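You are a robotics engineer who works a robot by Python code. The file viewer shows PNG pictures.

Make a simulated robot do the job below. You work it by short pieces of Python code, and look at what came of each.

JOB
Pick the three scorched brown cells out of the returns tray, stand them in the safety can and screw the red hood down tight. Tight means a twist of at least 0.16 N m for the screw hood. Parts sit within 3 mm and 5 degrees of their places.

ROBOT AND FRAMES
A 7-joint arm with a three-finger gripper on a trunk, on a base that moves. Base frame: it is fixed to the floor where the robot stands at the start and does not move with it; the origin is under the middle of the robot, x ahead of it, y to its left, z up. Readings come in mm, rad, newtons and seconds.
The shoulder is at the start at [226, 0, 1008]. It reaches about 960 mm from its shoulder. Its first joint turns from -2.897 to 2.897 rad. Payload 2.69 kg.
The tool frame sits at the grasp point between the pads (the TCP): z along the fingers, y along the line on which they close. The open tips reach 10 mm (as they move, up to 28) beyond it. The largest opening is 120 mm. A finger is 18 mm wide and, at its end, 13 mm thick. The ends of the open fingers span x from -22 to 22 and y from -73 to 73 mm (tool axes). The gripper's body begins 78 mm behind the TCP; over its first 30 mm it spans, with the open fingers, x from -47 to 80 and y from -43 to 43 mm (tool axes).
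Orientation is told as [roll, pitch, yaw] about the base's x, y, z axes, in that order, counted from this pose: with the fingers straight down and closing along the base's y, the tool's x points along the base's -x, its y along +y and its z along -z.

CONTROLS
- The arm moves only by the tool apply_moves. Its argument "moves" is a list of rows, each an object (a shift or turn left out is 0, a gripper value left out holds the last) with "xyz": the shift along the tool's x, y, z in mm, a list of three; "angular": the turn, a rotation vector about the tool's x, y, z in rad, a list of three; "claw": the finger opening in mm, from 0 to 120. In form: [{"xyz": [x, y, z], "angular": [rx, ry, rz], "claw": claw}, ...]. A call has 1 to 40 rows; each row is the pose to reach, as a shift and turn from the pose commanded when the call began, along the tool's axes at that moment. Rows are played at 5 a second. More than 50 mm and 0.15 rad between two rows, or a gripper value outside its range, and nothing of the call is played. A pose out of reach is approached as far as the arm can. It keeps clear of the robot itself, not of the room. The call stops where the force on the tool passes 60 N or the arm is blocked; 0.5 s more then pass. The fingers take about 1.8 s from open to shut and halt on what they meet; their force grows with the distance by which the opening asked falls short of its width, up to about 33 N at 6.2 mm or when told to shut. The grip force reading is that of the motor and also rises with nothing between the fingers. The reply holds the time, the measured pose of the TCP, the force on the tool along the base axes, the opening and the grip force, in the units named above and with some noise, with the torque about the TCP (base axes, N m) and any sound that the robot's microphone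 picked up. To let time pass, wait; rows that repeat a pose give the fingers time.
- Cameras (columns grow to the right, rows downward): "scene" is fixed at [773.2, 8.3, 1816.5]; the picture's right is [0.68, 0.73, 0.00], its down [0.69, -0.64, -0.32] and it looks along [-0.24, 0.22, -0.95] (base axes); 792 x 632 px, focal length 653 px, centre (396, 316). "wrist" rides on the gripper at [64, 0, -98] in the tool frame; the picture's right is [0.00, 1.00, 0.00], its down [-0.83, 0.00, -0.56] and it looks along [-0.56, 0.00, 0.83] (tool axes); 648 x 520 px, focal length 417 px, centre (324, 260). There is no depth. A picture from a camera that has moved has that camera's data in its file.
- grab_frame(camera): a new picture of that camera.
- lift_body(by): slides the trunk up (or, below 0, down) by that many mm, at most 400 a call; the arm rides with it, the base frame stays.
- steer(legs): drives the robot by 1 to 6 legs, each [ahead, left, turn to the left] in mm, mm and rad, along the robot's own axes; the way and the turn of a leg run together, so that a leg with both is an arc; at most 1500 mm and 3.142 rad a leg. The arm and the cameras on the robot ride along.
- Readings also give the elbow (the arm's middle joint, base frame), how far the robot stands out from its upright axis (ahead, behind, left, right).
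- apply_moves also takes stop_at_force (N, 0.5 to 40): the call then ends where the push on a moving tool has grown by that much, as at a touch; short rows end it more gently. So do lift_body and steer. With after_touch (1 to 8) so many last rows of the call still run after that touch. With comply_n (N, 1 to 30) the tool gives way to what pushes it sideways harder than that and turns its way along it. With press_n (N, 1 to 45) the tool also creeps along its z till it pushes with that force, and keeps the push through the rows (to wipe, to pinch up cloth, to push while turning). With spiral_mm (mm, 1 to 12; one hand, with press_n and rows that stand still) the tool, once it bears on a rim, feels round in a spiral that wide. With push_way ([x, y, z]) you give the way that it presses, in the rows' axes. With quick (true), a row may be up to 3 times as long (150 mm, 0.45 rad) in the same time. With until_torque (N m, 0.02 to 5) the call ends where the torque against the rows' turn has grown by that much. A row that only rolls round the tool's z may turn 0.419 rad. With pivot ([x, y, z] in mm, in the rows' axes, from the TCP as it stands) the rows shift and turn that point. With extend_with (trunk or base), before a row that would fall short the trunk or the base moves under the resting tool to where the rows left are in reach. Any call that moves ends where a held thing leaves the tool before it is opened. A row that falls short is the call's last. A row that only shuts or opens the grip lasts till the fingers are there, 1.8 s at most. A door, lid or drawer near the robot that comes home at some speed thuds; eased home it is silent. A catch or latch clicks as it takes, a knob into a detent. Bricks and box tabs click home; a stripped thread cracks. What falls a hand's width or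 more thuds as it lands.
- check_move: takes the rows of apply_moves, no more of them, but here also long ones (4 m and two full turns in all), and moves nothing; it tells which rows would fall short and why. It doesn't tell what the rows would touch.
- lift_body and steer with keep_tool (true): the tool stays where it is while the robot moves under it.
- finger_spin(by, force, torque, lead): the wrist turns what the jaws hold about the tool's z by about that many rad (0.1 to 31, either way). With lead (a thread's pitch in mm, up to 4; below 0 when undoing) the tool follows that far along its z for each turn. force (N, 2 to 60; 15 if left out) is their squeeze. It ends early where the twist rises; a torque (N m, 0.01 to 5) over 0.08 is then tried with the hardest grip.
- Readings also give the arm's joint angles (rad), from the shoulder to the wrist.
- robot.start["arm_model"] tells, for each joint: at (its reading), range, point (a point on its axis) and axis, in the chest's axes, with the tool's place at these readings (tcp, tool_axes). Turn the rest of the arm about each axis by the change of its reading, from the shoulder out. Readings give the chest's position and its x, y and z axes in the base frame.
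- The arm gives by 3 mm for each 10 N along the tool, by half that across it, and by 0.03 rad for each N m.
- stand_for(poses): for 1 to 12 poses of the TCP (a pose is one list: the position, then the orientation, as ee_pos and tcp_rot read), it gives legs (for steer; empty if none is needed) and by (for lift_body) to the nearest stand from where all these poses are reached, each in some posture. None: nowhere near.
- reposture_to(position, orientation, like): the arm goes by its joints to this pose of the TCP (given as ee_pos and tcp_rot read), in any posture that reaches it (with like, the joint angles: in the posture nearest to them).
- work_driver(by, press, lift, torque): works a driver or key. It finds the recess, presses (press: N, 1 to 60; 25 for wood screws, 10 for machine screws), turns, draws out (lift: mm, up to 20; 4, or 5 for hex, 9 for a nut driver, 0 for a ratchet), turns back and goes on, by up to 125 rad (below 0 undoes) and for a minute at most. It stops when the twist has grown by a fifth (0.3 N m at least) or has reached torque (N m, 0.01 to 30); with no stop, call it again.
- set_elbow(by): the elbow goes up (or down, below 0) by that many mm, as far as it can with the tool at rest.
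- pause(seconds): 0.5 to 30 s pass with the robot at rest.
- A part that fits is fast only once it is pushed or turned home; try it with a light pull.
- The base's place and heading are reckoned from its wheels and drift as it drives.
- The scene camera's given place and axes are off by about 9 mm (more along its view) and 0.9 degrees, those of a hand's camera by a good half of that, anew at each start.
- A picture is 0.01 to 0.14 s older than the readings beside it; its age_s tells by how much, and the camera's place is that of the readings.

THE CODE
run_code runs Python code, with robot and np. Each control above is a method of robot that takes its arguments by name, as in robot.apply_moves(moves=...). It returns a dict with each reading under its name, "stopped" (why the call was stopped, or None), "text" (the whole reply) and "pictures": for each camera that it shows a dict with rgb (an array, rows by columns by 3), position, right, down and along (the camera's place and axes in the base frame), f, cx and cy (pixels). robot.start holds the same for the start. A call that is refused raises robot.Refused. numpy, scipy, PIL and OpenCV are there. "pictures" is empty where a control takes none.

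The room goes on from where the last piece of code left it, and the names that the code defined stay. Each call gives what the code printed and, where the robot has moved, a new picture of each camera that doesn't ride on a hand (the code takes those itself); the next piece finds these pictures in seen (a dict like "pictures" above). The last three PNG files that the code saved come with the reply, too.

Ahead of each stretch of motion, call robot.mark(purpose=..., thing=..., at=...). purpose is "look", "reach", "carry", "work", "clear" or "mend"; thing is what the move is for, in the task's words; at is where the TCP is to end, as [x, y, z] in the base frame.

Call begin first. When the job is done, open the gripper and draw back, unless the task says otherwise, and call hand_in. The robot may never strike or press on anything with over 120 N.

Request:
begin()

```text
The code runs in /workdir/runs/start0.
time_s: 0.0
ee_pos: [297.2, 307.1, 1082.5]
tcp_rot: [0.0, 0.0, -0.001]
contact_force: [-0.1, -0.2, 0.1]
wrist_torque: [0.03, 0.03, 0.0]
finger_gap: 119.9
grasp_force: 0.0
joint angles: [-0.185, 1.958, -0.881, 2.023, -0.874, 1.944, -0.656]
elbow: [538.4, 86.0, 1166.5]
trunk travel left (down, up): [-585.0, 28.0]
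robot x, y, heading: [-1.6, 4.7, -0.001]
stands out: [613.0, 306.0, 389.0, 306.0]
chest position: [125.0, -0.4, 1008.0]
chest axes: [[1.0, 0.0, 0.0], [0.0, 1.0, 0.0], [0.0, 0.0, 1.0]]
at 0 s; pictures: scene
```

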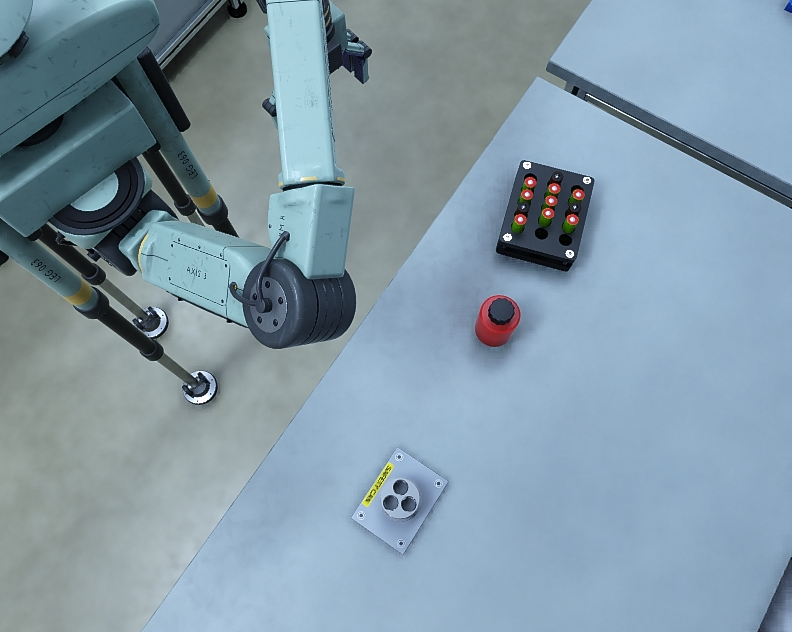

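```python
from PIL import Image
s=robot.start
print({k:v for k,v in s.items() if k not in('pictures',)})
p=s['pictures']['scene']
print({k:v for k,v in p.items() if k!='rgb'})
def crop(p,box,scale,name):
    im=Image.fromarray(np.asarray(p['rgb']).astype('uint8')).crop(box)
    im=im.resize((int(im.width*scale),int(im.height*scale)),Image.BICUBIC); im.save(name)
crop(p,(480,145,620,285),7,'a.png')
crop(p,(340,435,460,565),7,'b.png')
w=robot.grab_frame(camera='wrist')
print(w['text'])
Image.fromarray(w['pictures']['wrist']['rgb']).save('c.png')
```

```text
{'stopped': None, 'text': 'time_s: 0.0\nee_pos: [297.2, 307.1, 1082.5]\ntcp_rot: [0.0, 0.0, -0.001]\ncontact_force: [-0.1, -0.2, 0.1]\nwrist_torque: [0.03, 0.03, 0.0]\nfinger_gap: 119.9\ngrasp_force: 0.0\njoint angles: [-0.185, 1.958, -0.881, 2.023, -0.874, 1.944, -0.656]\nelbow: [538.4, 86.0, 1166.5]\ntrunk travel left (down, up): [-585.0, 28.0]\nrobot x, y, heading: [-1.6, 4.7, -0.001]\nstands out: [613.0, 306.0, 389.0, 306.0]\nchest position: [125.0, -0.4, 1008.0]\nchest axes: [[1.0, 0.0, 0.0], [0.0, 1.0, 0.0], [0.0, 0.0, 1.0]]', 'time_s': 0.0, 'ee_pos': [297.2, 307.1, 1082.5], 'tcp_rot': [0.0, 0.0, -0.001], 'contact_force': [-0.1, -0.2, 0.1], 'wrist_torque': [0.03, 0.03, 0.0], 'finger_gap': 119.9, 'grasp_force': 0.0, 'joint angles': [-0.185, 1.958, -0.881, 2.023, -0.874, 1.944, -0.656], 'elbow': [538.4, 86.0, 1166.5], 'trunk travel left (down, up)': [-585.0, 28.0], 'robot x, y, heading': [-1.6, 4.7, -0.001], 'stands out': [613.0, 306.0, 389.0, 306.0], 'chest position': [125.0, -0.4, 1008.0], 'chest axes': [[1.0, 0.0, 0.0], [0.0, 1.0, 0.0], [0.0, 0.0, 1.0]], 'arm_model': {'at': [-0.18483, 1.95791, -0.88087, 2.02231, -0.87476, 1.94499, -0.65677], 'range': [[-2.86234, 2.86234], [-1.15192, 2.16421], [-2.56563, 2.56563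], [0.03491, 2.56563], [-2.86234, 2.86234], [-2.00713, 2.00713], [-3.00197, 3.00197]], 'point': [[100.0, 0.0, 100.0], [100.0, 0.0, 0.0], [198.3, 18.4, 40.8], [414.4, 86.4, 156.7], [352.5, 168.3, 219.9], [172.1, 307.4, 309.4], [172.1, 307.4, 239.4]], 'axis': [[0.0, 0.0, -1.0], [0.1837, -0.983, 0.0], [0.9103, 0.1701, 0.3774], [-0.1692, -0.6791, 0.7142], [-0.7371, 0.5682, 0.3657], [-0.6105, -0.792, 0.0], [-0.0001, 0.0001, -1.0]], 'slides': [False, False, False, False, False, False, False], 'tcp': [172.0, 307.4, 74.0], 'tool_axes': [[-1.0, -0.0001, 0.0001], [-0.0001, 1.0, 0.0001], [-0.0001, 0.0001, -1.0]]}}
{'position': array([ 773.2,    8.3, 1816.5]), 'right': array([0.6806, 0.7326, 0.    ]), 'down': array([ 0.6935, -0.6442, -0.3225]), 'along': array([-0.2363,  0.2195, -0.9466]), 'f': 652.9, 'cx': 396.0, 'cy': 316.0, 'age_s': 0.05}
taken
at 0 s; pictures: a.png, b.png, c.png
```

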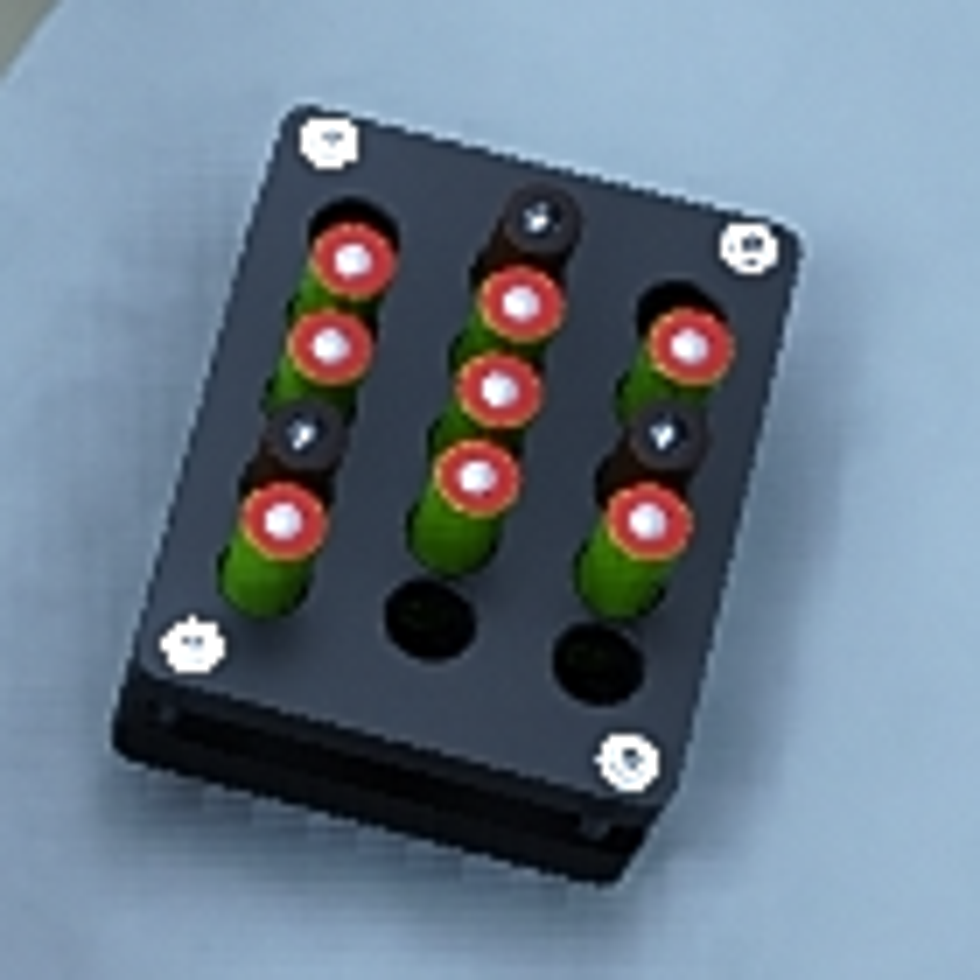

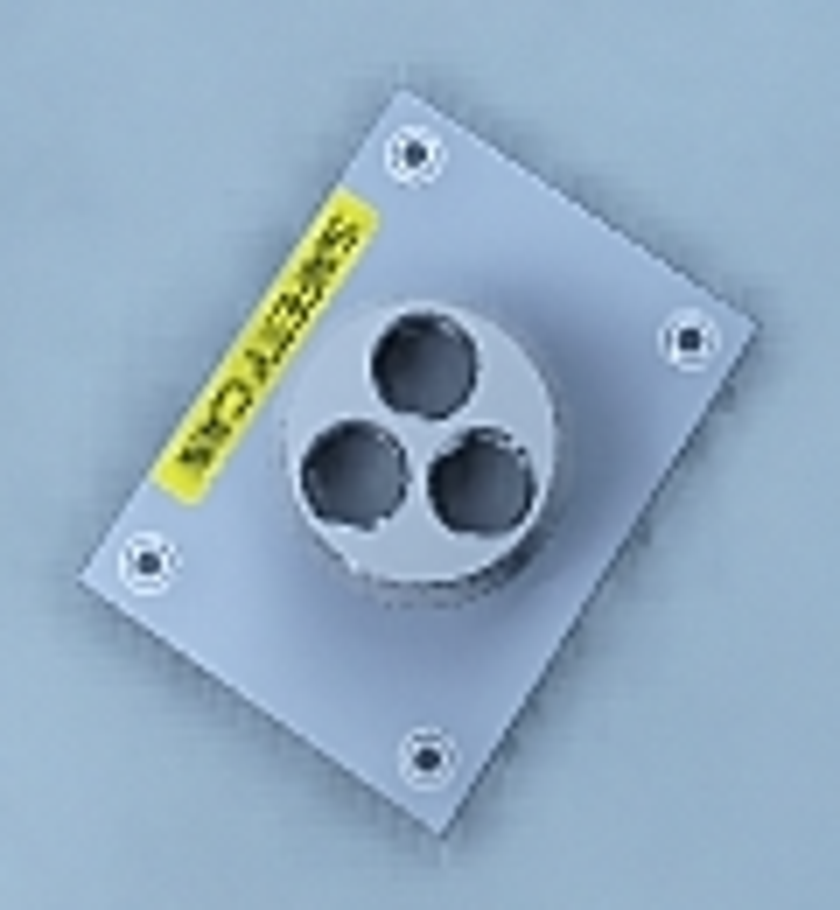

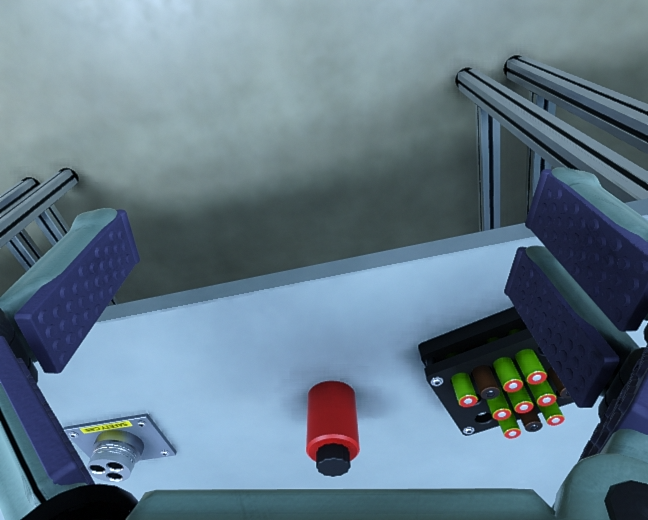

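```python
S0=s['pictures']['scene']; W0=w['pictures']['wrist']
print({k:v for k,v in W0.items() if k!='rgb'})
crop(W0,(410,300,590,450),6,'a.png')
crop(W0,(55,400,185,495),8,'b.png')
crop(W0,(280,370,390,490),8,'c.png')
```

```text
{'position': array([ 235.3,  305.4, 1179.5]), 'right': array([-0.0034,  1.    , -0.0011]), 'down': array([0.8314, 0.0034, 0.5556]), 'along': array([ 0.5556,  0.001 , -0.8314]), 'f': 416.9, 'cx': 324.0, 'cy': 260.0, 'age_s': 0.054}
at 0 s; pictures: a.png, b.png, c.png
```

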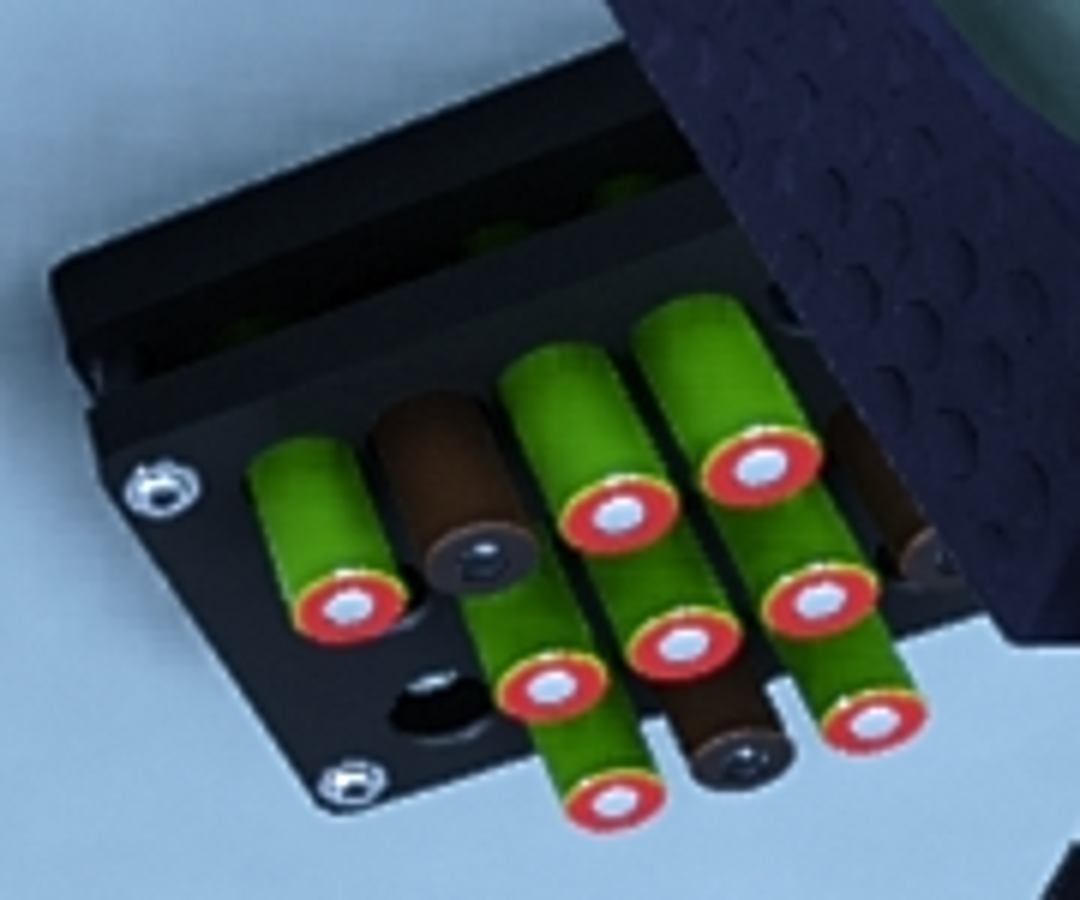

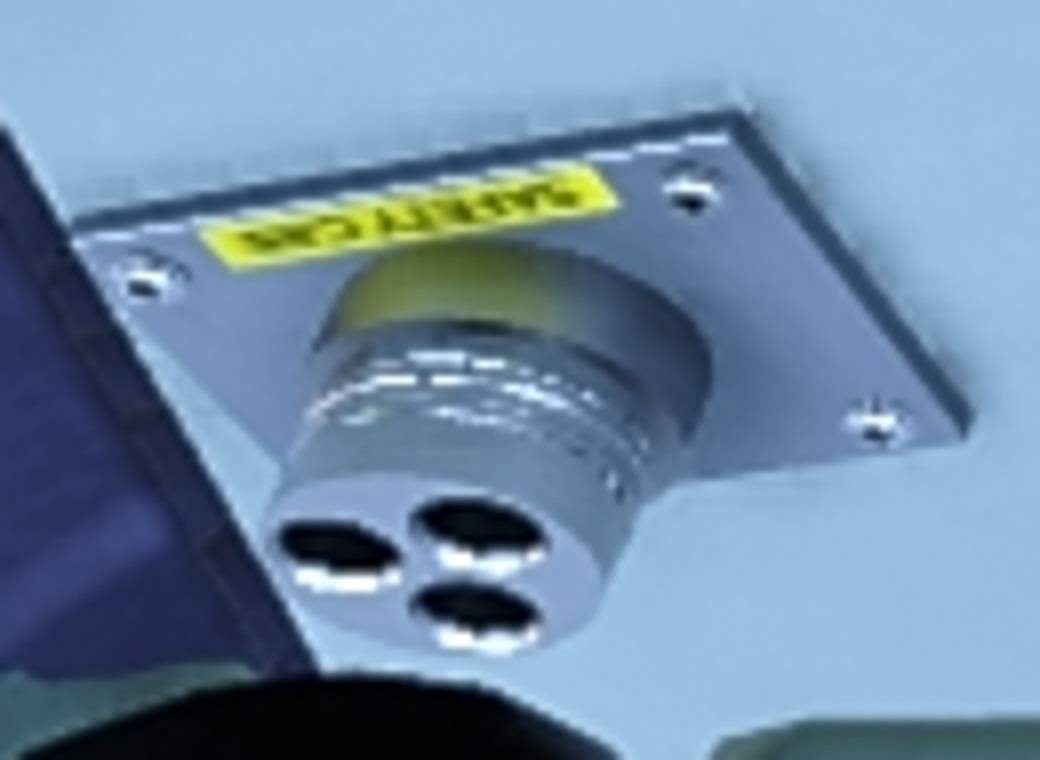

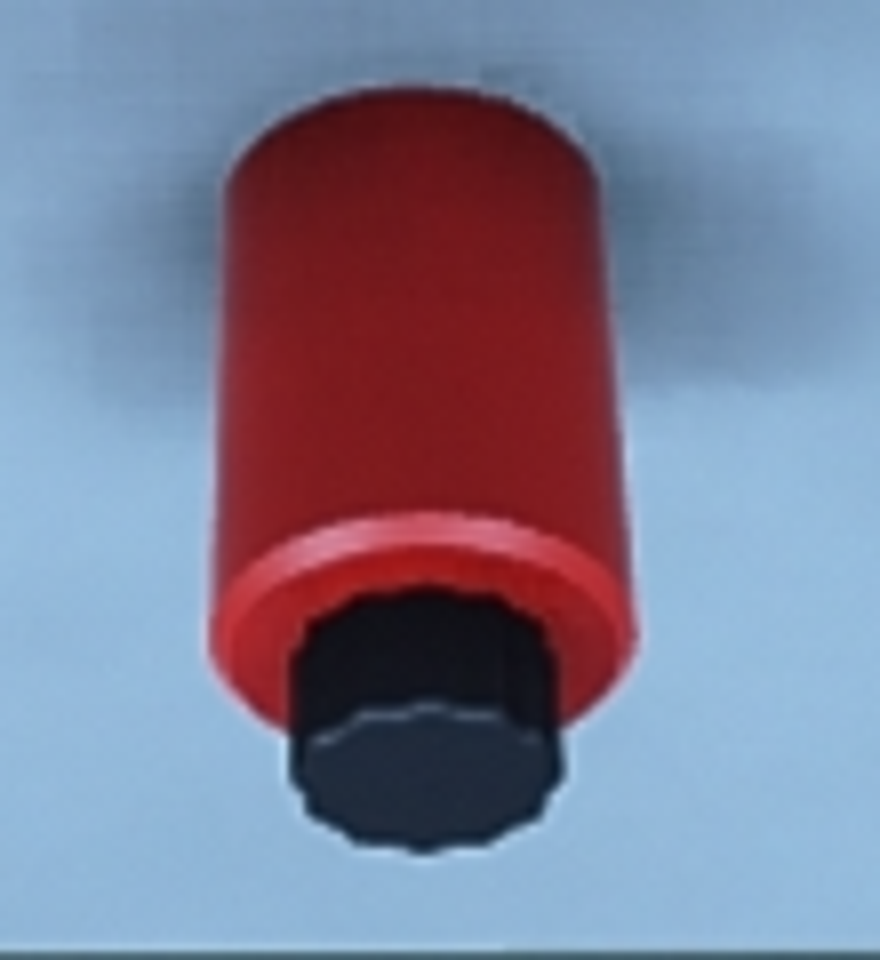

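```python
def ray(p,uv):
    d=np.array(p['along'])+np.array(p['right'])*(uv[0]-p['cx'])/p['f']+np.array(p['down'])*(uv[1]-p['cy'])/p['f']
    return np.array(p['position'],float),d/np.linalg.norm(d)
def proj(p,X):
    d=np.array(X,float)-p['position']; z=d@p['along']
    return np.stack([p['cx']+p['f']*(d@p['right'])/z,p['cy']+p['f']*(d@p['down'])/z],-1)
def tri(obs):
    A=np.zeros((3,3));b=np.zeros(3);R=[]
    for p,uv in obs:
        o,d=ray(p,uv);M=np.eye(3)-np.outer(d,d);A+=M;b+=M@o;R.append((o,M))
    X=np.linalg.solve(A,b)
    return X,[round(float(np.linalg.norm(M@(X-o))),1) for o,M in R]
def onz(p,uv,z):
    o,d=ray(p,uv);return o+d*(z-o[2])/d[2]
sa=lambda x,y:(480+x/7,145+y/7)
sb=lambda x,y:(340+x/7,435+y/7)
wa=lambda x,y:(410+x/6,300+y/6)
wb=lambda x,y:(55+x/8,400+y/8)
wc=lambda x,y:(280+x/8,370+y/8)
F={'g00':(sa(283,521),wa(349,605)),'bA':(sa(304,434),wa(481,557)),'g02':(sa(329,346),wa(619,513)),'g03':(sa(352,260),wa(762,466)),
'g11':(sa(477,477),wa(552,686)),'g12':(sa(499,390),wa(685,644)),'g13':(sa(520,303),wa(820,600)),
'g21':(sa(648,521),wa(614,801)),'bC':(sa(667,434),wa(742,759)),'g23':(sa(690,346),wa(874,720)),
'ts0':(sa(193,645),wa(162,489)),'ts1':(sa(629,762),wa(352,783)),
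'cs0':(sb(414,153),wb(692,193)),'cs1':(sb(689,340),wb(877,424)),'cs2':(sb(148,563),wb(146,279)),
'h0':(sb(425,365),wb(481,531)),'h1':(sb(482,481),wb(476,615)),'h2':(sb(355,473),wb(340,553)),
'knob':((501.5,311),wc(428,778))}
for k,(a,b) in F.items():
    X,e=tri([(S0,a),(W0,b)]);print(k,X.round(1),e)
crop(S0,(465,285,535,355),12,'a.png')
```

```text
g00 [567.1 450.  926.8] [7.2, 7.2]
bA [555.8 468.7 926.4] [7.3, 7.3]
g02 [545.1 487.9 926.8] [7.6, 7.6]
g03 [534.2 506.9 926.9] [7.7, 7.7]
g11 [588.7 488.3 926.1] [7.7, 7.7]
g12 [577.8 507.4 926.1] [7.8, 7.8]
g13 [566.7 526.2 926.2] [8.1, 8.1]
g21 [621.2 507.4 925.5] [8.1, 8.1]
bC [610.  526.5 925. ] [8.1, 8.1]
g23 [599.3 545.9 925.1] [8.4, 8.4]
ts0 [568.5 425.9 902.7] [7.1, 7.1]
ts1 [652.9 475.4 900.7] [7.7, 7.7]
cs0 [693.3  83.9 863.7] [3.6, 3.6]
cs1 [758.4  98.9 862.2] [4.1, 4.1]
cs2 [716.2  -9.  863.2] [2.8, 2.8]
h0 [727.6  55.5 897.9] [3.0, 3.0]
h1 [751.   48.6 898.1] [3.1, 3.1]
h2 [733.3  32.1 898.1] [2.6, 2.6]
knob [650.9 320.6 943.2] [4.6, 4.6]
at 0 s; pictures: a.png
```

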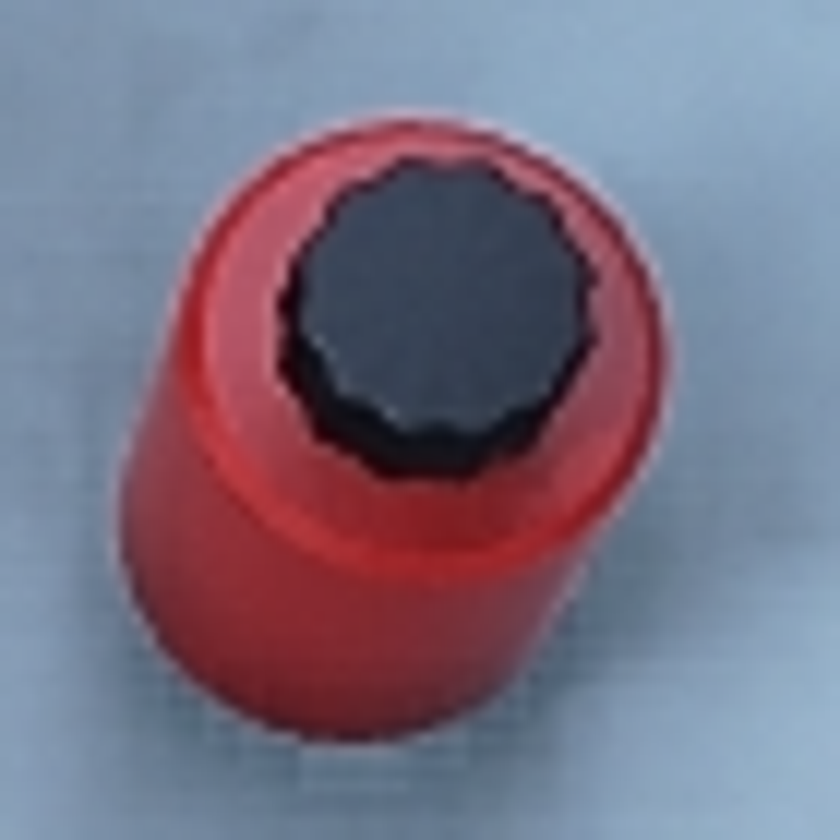

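```python
from scipy.spatial.transform import Rotation as Rot
for i in range(4):
    g=robot.grab_frame(camera='wrist'); q=g['pictures']['wrist']
    print(q['position'],q['right'],q['along'],list(g.keys()))
crop(W0,(0,0,648,520),2,'a.png')
for yaw in(-60,120):
  print(robot.stand_for(poses=[[556,469,915,0,0,np.radians(yaw)],[610,526,915,0,0,np.radians(yaw)],[556,545,915,0,0,np.radians(yaw)],[610,526,1000,0,0,np.radians(yaw)],[737,45,915,0,0,np.radians(yaw)],[737,45,1050,0,0,np.radians(yaw)]]))
```

```text
[ 235.3  305.4 1179.5] [-0.0034  1.     -0.0011] [ 0.5556  0.001  -0.8314] ['stopped', 'text', 'taken', 'pictures']
[ 235.3  305.4 1179.5] [-0.0034  1.     -0.0011] [ 0.5556  0.001  -0.8314] ['stopped', 'text', 'taken', 'pictures']
[ 235.3  305.4 1179.5] [-0.0034  1.     -0.0011] [ 0.5556  0.001  -0.8314] ['stopped', 'text', 'taken', 'pictures']
[ 235.3  305.4 1179.5] [-0.0034  1.     -0.0011] [ 0.5556  0.001  -0.8314] ['stopped', 'text', 'taken', 'pictures']
{'stopped': None, 'text': 'legs: [[75.0, 75.0, 0.0]]\nby: 0.0', 'legs': [[75.0, 75.0, 0.0]], 'by': 0.0, 'pictures': {}}
{'stopped': None, 'text': 'legs: [[75.0, 75.0, 0.0]]\nby: 0.0', 'legs': [[75.0, 75.0, 0.0]], 'by': 0.0, 'pictures': {}}
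at 0 s; pictures: scene, a.png
```

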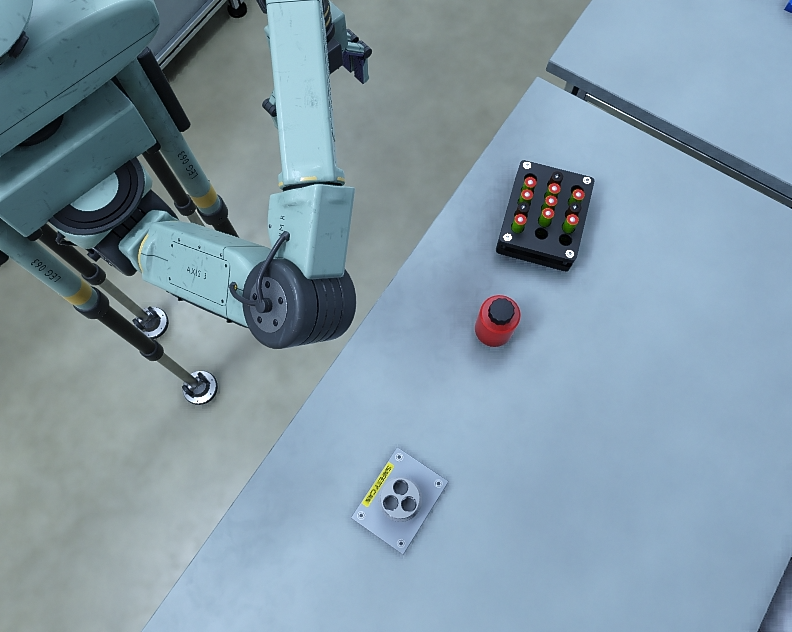

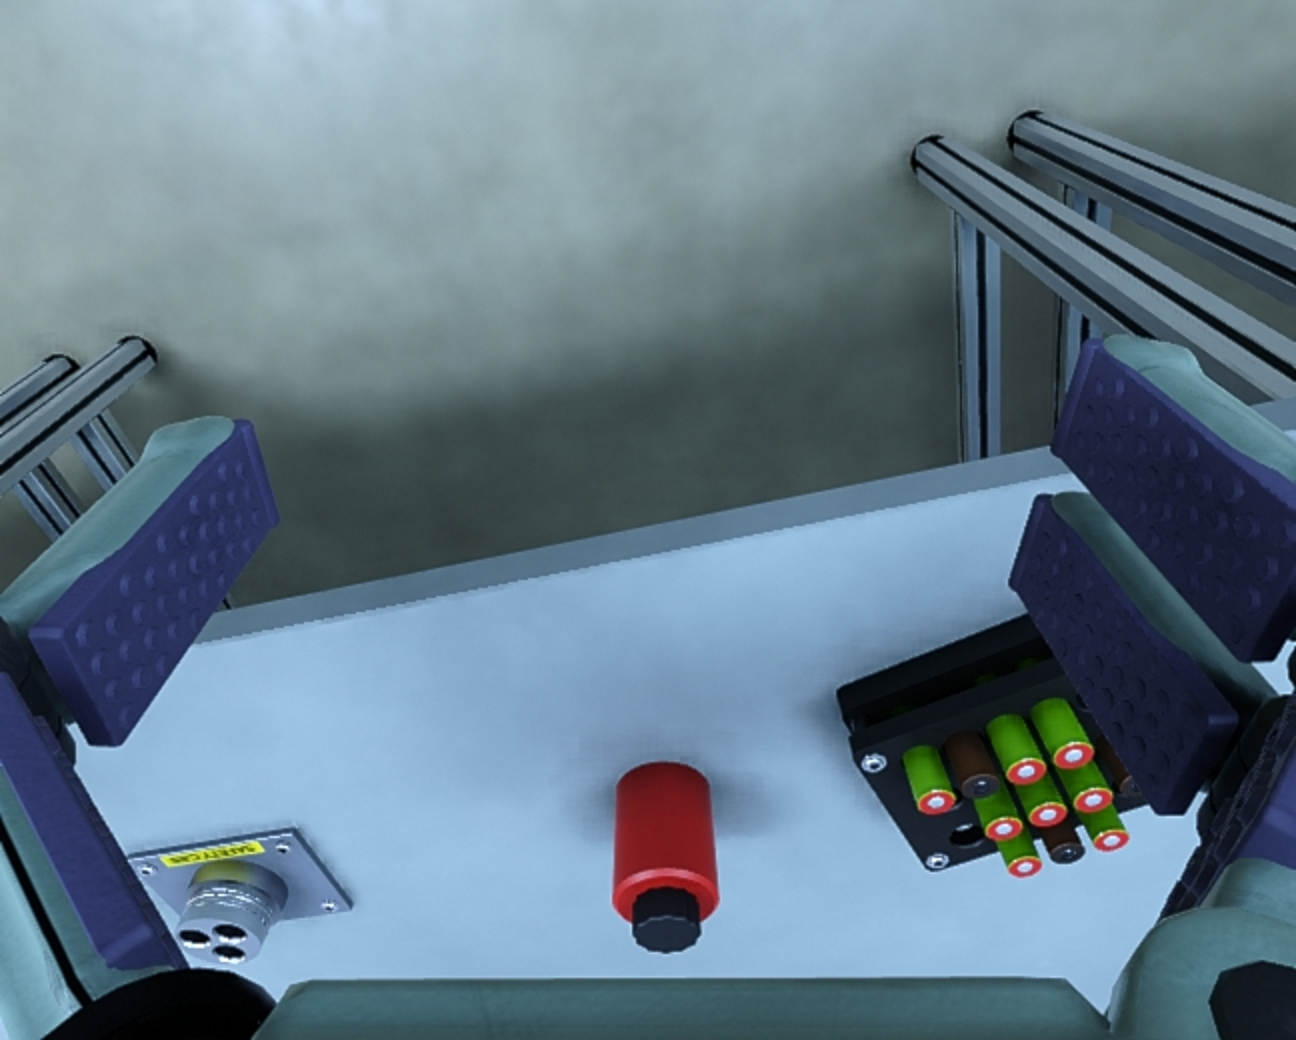

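```python
R0=np.diag([-1.,1.,-1.])
def Rof(rpy): return Rot.from_euler('xyz',rpy).as_matrix()@R0
def Ryaw(deg): return Rof([0,0,np.radians(deg)])
cmdP=np.array(s['ee_pos']);cmdR=Rof([0,0,0])
def row(P,R,claw=None):
    r={'xyz':[float(v) for v in cmdR.T@(np.array(P,float)-cmdP)],'angular':[float(v) for v in Rot.from_matrix(cmdR.T@R).as_rotvec()]}
    if claw is not None:r['claw']=float(claw)
    return r
for P in ([556,469,940],[556,469,1010],[610,526,940],[610,526,1010],[556,545,940],[556,545,1010],[737,45,940],[737,45,1050],[651,320,1050]):
    print(P,robot.check_move(moves=[row(P,Ryaw(-60))])['text'])
```

```text
[556, 469, 940] every row is in reach
[556, 469, 1010] every row is in reach
[610, 526, 940] every row is in reach
[610, 526, 1010] every row is in reach
[556, 545, 940] every row is in reach
[556, 545, 1010] every row is in reach
[737, 45, 940] every row is in reach
[737, 45, 1050] every row is in reach
[651, 320, 1050] every row is in reach
at 0 s; pictures: scene
```

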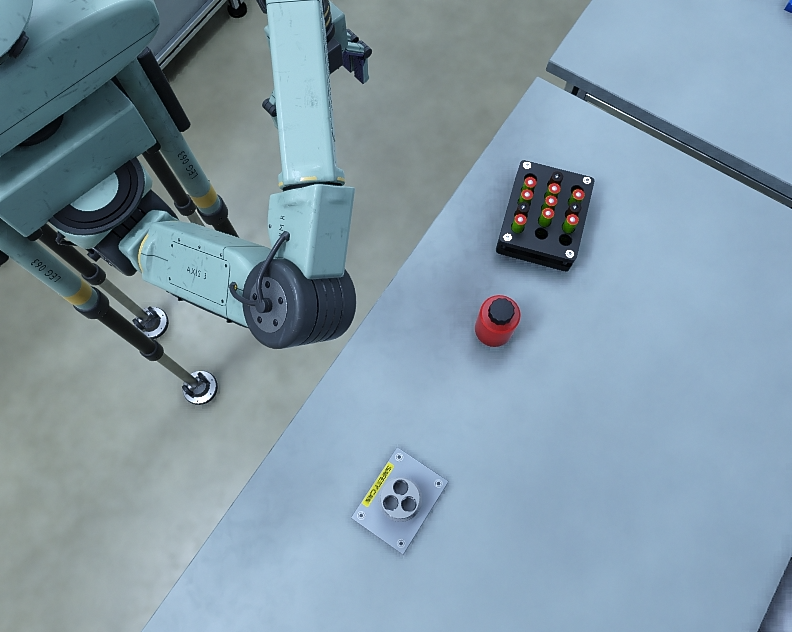

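```python
from scipy.interpolate import PchipInterpolator
cmdYaw=0.0; cmdClaw=120.0
shots=[dict(p=W0,r=s,name='start')]
def brief(r):
    print({k:r.get(k) for k in('stopped','time_s','ee_pos','tcp_rot','contact_force','wrist_torque','finger_gap','grasp_force','joint angles','chest position')})
    ex=[l for l in r['text'].split('\n') if l.split(':')[0] not in('time_s','ee_pos','tcp_rot','contact_force','wrist_torque','finger_gap','grasp_force','joint angles','elbow','trunk travel left (down, up)','robot x, y, heading','stands out','chest position','chest axes')]
    if ex:print(ex)
def play(poses,**kw):
    global cmdP,cmdR,cmdYaw,cmdClaw,last
    rows=[row(P,Ryaw(y),c) for P,y,c in poses]
    r=robot.apply_moves(moves=rows,**kw);last=r
    P,y,c=poses[-1]
    if c is not None:cmdClaw=c
    if r['stopped']:
        cmdP=np.array(r['ee_pos']);cmdR=Rof(r['tcp_rot']);cmdYaw=np.degrees(r['tcp_rot'][2])
    else:
        cmdP=np.array(P,float);cmdYaw=y;cmdR=Ryaw(y)
    brief(r);return r
def ease(n):
    t=np.arange(1,n+1)/n
    a=0.3;v=1/(1-a)
    return np.where(t<a,v*t*t/(2*a),np.where(t>1-a,1-v*(1-t)**2/(2*a),v*(t-a/2)))
def line(P,yaw=None,claw=None,step=40,nmin=2):
    P=np.array(P,float);yaw=cmdYaw if yaw is None else yaw
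    n=max(nmin,int(np.ceil(1.43*max(np.linalg.norm(P-cmdP)/step,abs(np.radians(yaw-cmdYaw))/0.14))))
    return [(cmdP+(P-cmdP)*u,cmdYaw+(yaw-cmdYaw)*u,claw) for u in ease(n)]
def shot(name,save=None):
    p=robot.grab_frame(camera='wrist')['pictures']['wrist']
    shots.append(dict(p=p,r=last,name=name))
    if save:crop(p,(0,0,648,520),2,save)
    return p
robot.mark(purpose='reach',thing='first scorched brown cell',at=[556,469,940])
r=play(line([470,420,1050],-38,26))
print(r['pictures'].keys())
W1=shot('w1','a.png')
```

```text
{'stopped': None, 'time_s': 2.0, 'ee_pos': [470.8, 418.6, 1048.9], 'tcp_rot': [-0.005, 0.003, -0.666], 'contact_force': [-0.4, 0.2, -0.1], 'wrist_torque': [0.02, 0.0, -0.02], 'finger_gap': 25.5, 'grasp_force': 0.0, 'joint angles': [-0.18, 1.944, -1.204, 1.571, -1.169, 1.909, -0.586], 'chest position': [125.0, -0.4, 1008.0]}
["joints allow a turn about the tool's z of: [3.665, -2.443]"]
dict_keys([])
at 2 s; pictures: scene, a.png
```

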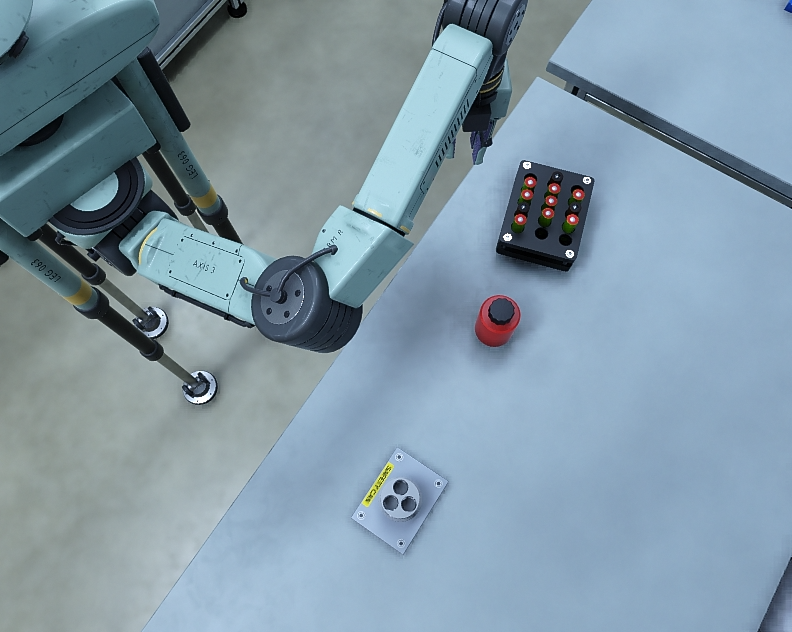

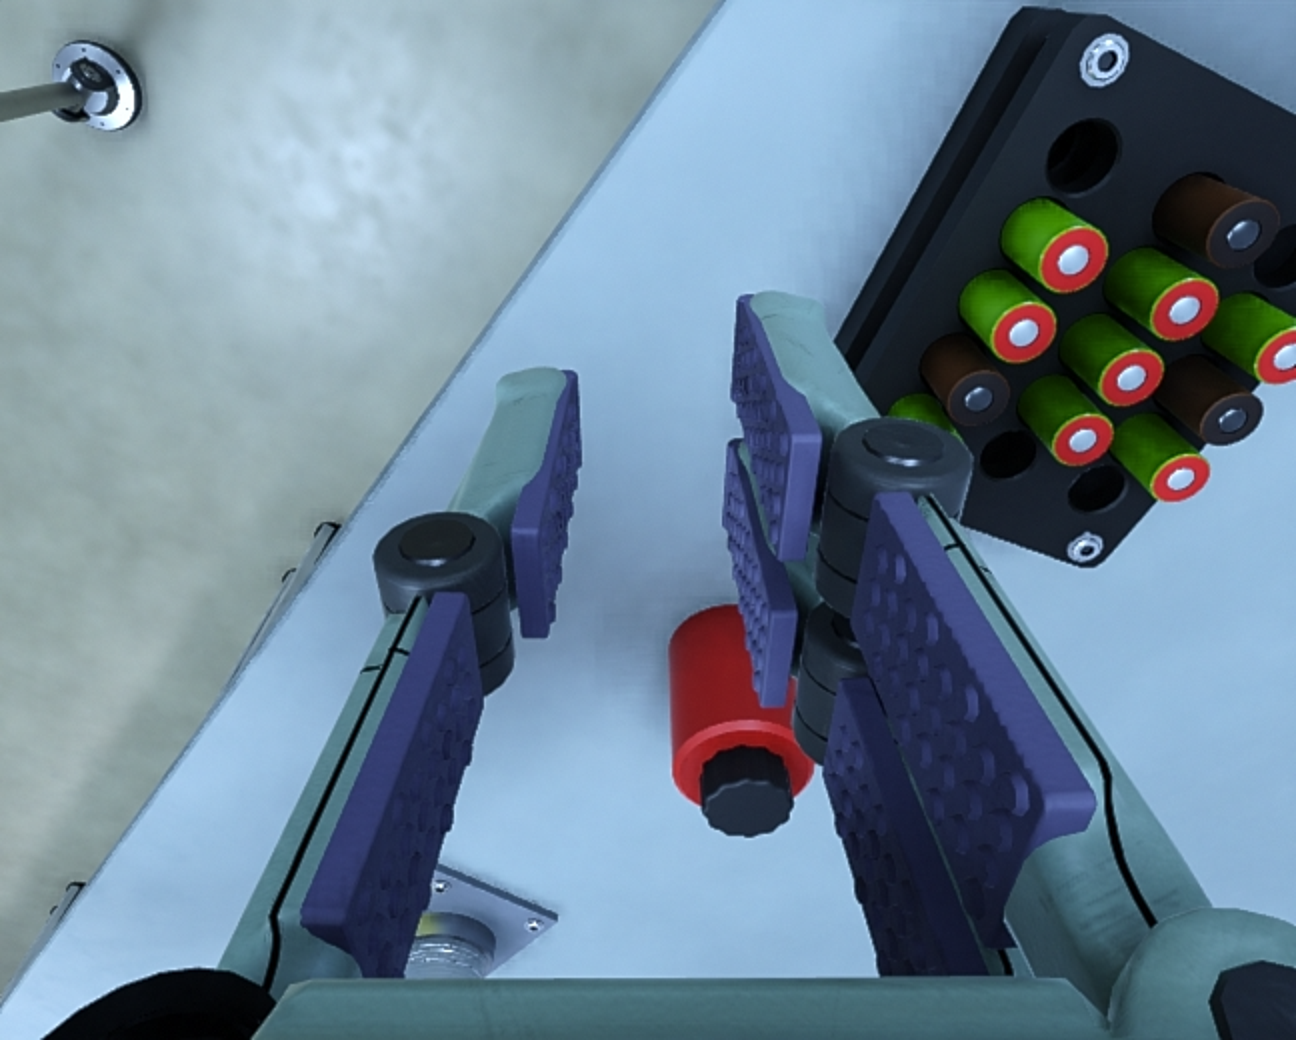

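```python
h=lambda x,y:(x/2,y/2)
O1={'bA':h(979,397),'g02':h(1023,332),'g03':h(1073,259),'g11':h(1082,439),'g12':h(1131,377),'g13':h(1184,310),'bB':h(1242,233),'g21':h(1181,478),'bC':h(1232,419),'ts1':h(1085,549),'ts2':h(1105,60),'cs0':h(442,885),'cs1':h(534,924),'knob':h(748,805)}
for k in O1:
    if k in F: X,e=tri([(W0,F[k][1]),(W1,O1[k])]);print(k,X.round(1),e)
r=play(line([548,468,1005],-60))
W2=shot('w2','a.png')
```

```text
bA [571.1 470.4 910.4] [0.7, 0.7]
g02 [559.1 489.8 911.3] [0.8, 0.8]
g03 [547.5 509.6 911.5] [1.0, 1.0]
g11 [604.7 490.  910.6] [0.7, 0.7]
g12 [593.4 510.  910.4] [0.8, 0.8]
g13 [582.3 529.8 910. ] [0.9, 0.9]
g21 [640.7 510.7 908.3] [0.7, 0.7]
bC [629.3 530.9 907.6] [0.8, 0.8]
ts1 [672.2 476.3 883.9] [0.3, 0.3]
cs0 [713.6  70.1 846.9] [1.3, 1.3]
cs1 [779.8  86.1 846.4] [1.2, 1.2]
knob [667.3 317.  931.2] [0.6, 0.6]
{'stopped': None, 'time_s': 3.3, 'ee_pos': [548.1, 466.8, 999.9], 'tcp_rot': [-0.004, 0.002, -1.047], 'contact_force': [-0.5, 0.2, 0.0], 'wrist_torque': [0.0, -0.02, 0.01], 'finger_gap': 25.5, 'grasp_force': 0.1, 'joint angles': [-0.257, 1.902, -1.372, 1.325, -1.283, 1.834, -0.44], 'chest position': [125.0, -0.4, 1008.0]}
["joints allow a turn about the tool's z of: [3.491, -2.443]"]
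at 3 s; pictures: scene, a.png
```

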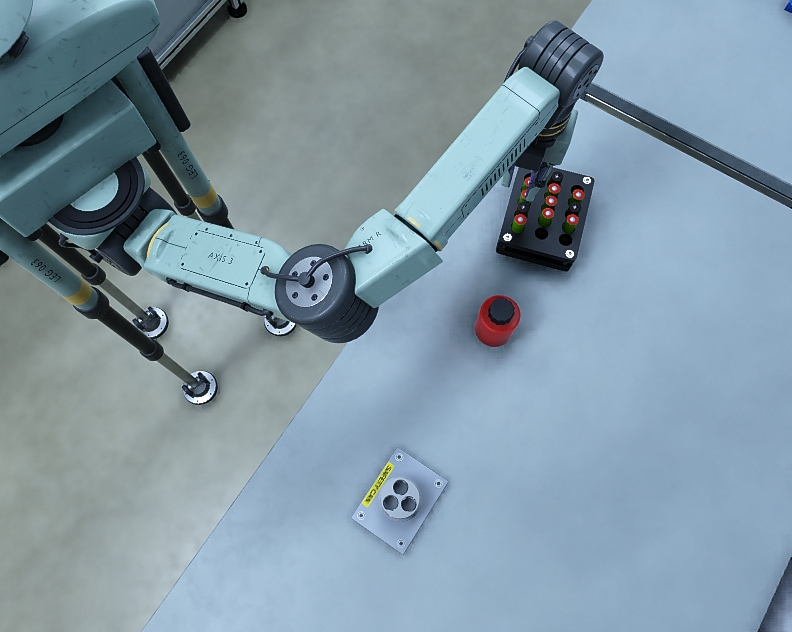

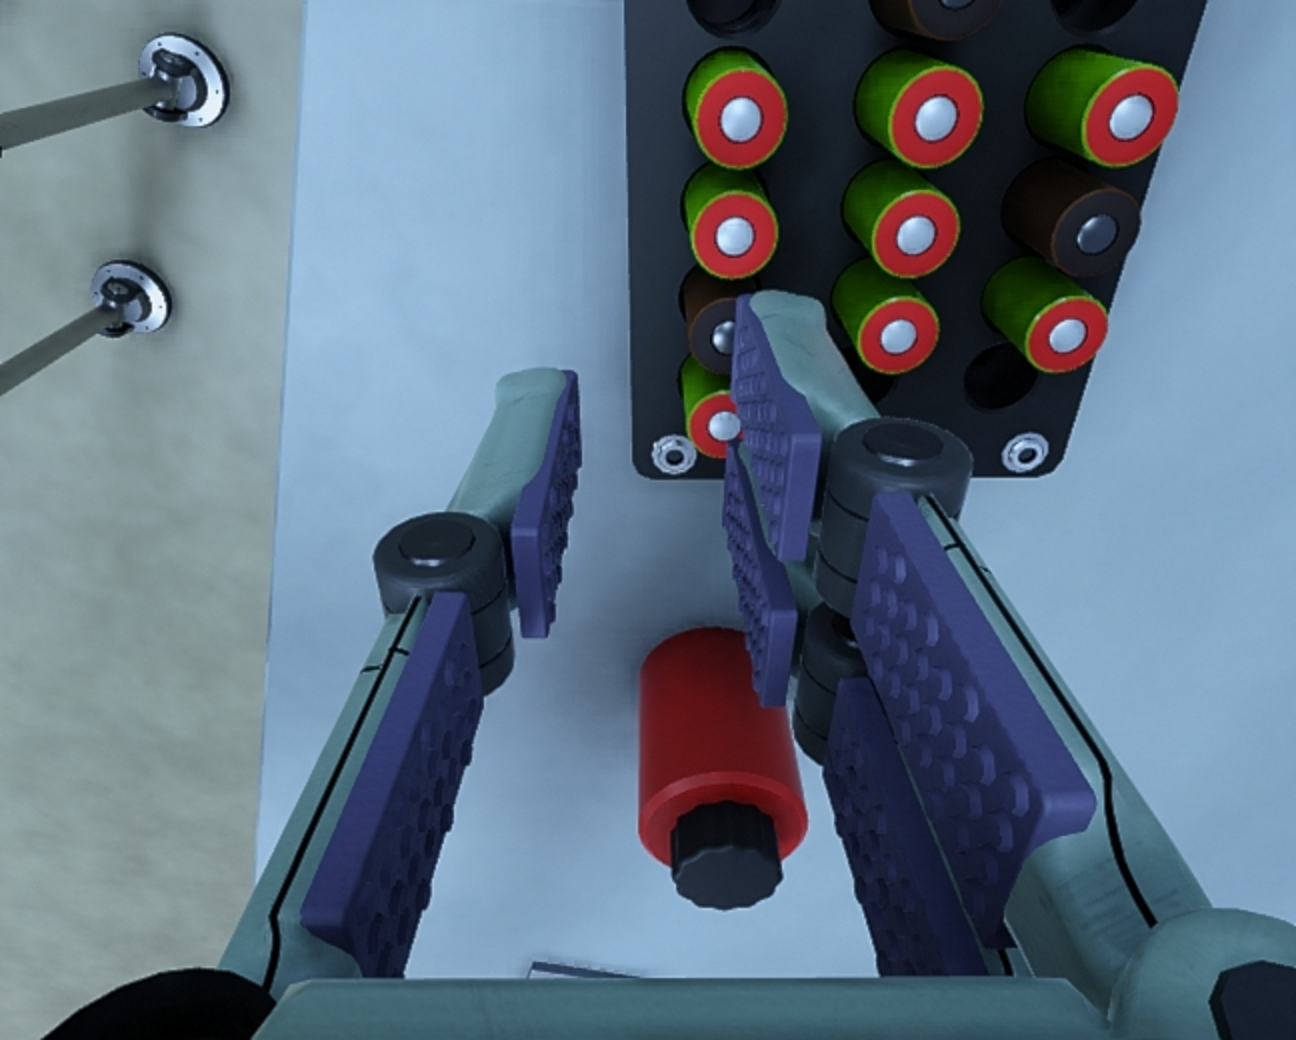

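```python
for sh in shots:
    p=sh['p'];r=sh['r'];R=Rof(r['tcp_rot'])
    print(sh['name'],(R.T@(p['position']-r['ee_pos'])).round(1),(R.T@p['right']).round(4),(R.T@p['along']).round(4))
q=robot.grab_frame(camera='wrist')['pictures']['wrist'];print(q['position'],W2['position'],q['along'],W2['along'])
am=s['arm_model']
def fk(q,chest):
    T=np.eye(4)
    for i in range(7):
        Ri=Rot.from_rotvec(np.array(am['axis'][i])/np.linalg.norm(am['axis'][i])*(q[i]-am['at'][i])).as_matrix();pt=np.array(am['point'][i])
        M=np.eye(4);M[:3,:3]=Ri;M[:3,3]=pt-Ri@pt;T=T@M
    return T[:3,:3]@am['tcp']+T[:3,3]+chest
for sh in shots: print(fk(sh['r']['joint angles'],sh['r']['chest position']).round(1),sh['r']['ee_pos'])
print(last['text'])
```

```text
start [ 61.9  -1.8 -97. ] [0.0044 1.     0.0011] [-0.5556  0.0016  0.8314]
w1 [ 64.8  -0.4 -98.2] [ 0.0068  1.     -0.0017] [-0.5558  0.0052  0.8313]
w2 [ 62.3   0.6 -98.8] [ 4.8e-03  1.0e+00 -7.0e-04] [-0.5546  0.0033  0.8321]
[ 517.9  521.1 1098.8] [ 517.9  521.1 1098.8] [ 0.2765 -0.4788 -0.8332] [ 0.2765 -0.4788 -0.8332]
[ 296.6  306.9 1081.8] [297.2, 307.1, 1082.5]
[ 469.   419.4 1048.7] [470.8, 418.6, 1048.9]
[547.7 465.6 999.5] [548.1, 466.8, 999.9]
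time_s: 3.3
ee_pos: [548.1, 466.8, 999.9]
tcp_rot: [-0.004, 0.002, -1.047]
contact_force: [-0.5, 0.2, 0.0]
wrist_torque: [0.0, -0.02, 0.01]
finger_gap: 25.5
grasp_force: 0.1
joint angles: [-0.257, 1.902, -1.372, 1.325, -1.283, 1.834, -0.44]
elbow: [541.2, 120.2, 1132.8]
joints allow a turn about the tool's z of: [3.491, -2.443]
trunk travel left (down, up): [-585.0, 28.0]
robot x, y, heading: [-1.6, 4.7, -0.001]
stands out: [624.0, 306.0, 547.0, 306.0]
chest position: [125.0, -0.4, 1008.0]
chest axes: [[1.0, 0.0, 0.0], [0.0, 1.0, 0.0], [0.0, 0.0, 1.0]]
at 3 s; pictures: none, as the robot has not moved
```

```python
r=robot.pause(seconds=0.5);brief(r);last=r
q=robot.grab_frame(camera='wrist')['pictures']['wrist'];print(q['position'],W2['position'],q['along'],W2['along'])
import cv2
def redcent(p):
    im=p['rgb'].astype(float)
    m=((im[...,0]>150)&(im[...,0]-im[...,1]>70)).astype('uint8')
    cs,hi=cv2.findContours(m,cv2.RETR_EXTERNAL,cv2.CHAIN_APPROX_NONE)
    out=[]
    for c in cs:
        if len(c)>25:
            e=cv2.fitEllipse(c);out.append(np.round([*e[0],*e[1]],2))
    return np.array(out)
print(redcent(W2));print(redcent(q))
```

```text
{'stopped': None, 'time_s': 3.8, 'ee_pos': [548.0, 466.6, 1000.4], 'tcp_rot': [0.0, 0.004, -1.045], 'contact_force': [0.4, -0.4, 0.3], 'wrist_torque': [-0.01, 0.0, -0.04], 'finger_gap': 25.5, 'grasp_force': 0.2, 'joint angles': [-0.255, 1.904, -1.37, 1.328, -1.285, 1.833, -0.44], 'chest position': [125.0, -0.4, 1008.0]}
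['mean force: [0.19, 0.4, -0.08]']
[ 516.3  520.1 1098.9] [ 517.9  521.1 1098.8] [ 0.2808 -0.4773 -0.8327] [ 0.2765 -0.4788 -0.8332]
[[352.5  211.55  12.08  21.36]
 [534.13 166.39  27.7   36.19]
 [448.51 166.58  25.94  33.8 ]
 [457.48 116.23  33.09  40.59]
 [366.76 117.55  36.73  39.58]
 [467.53  57.6   36.99  46.72]
 [369.77  58.05  39.76  44.14]
 [565.34  56.95  34.52  49.61]]
[[352.89 413.94  51.04  63.83]
 [356.58 211.8   21.95  26.63]
 [448.35 166.95  31.8   38.46]
 [532.42 166.54  30.04  40.23]
 [457.11 116.46  35.7   42.84]
 [366.88 117.    38.06  40.69]
 [564.    57.52  36.88  51.44]
 [467.09  58.03  39.35  48.74]
 [369.93  58.35  41.67  46.22]]
at 4 s; pictures: scene
```

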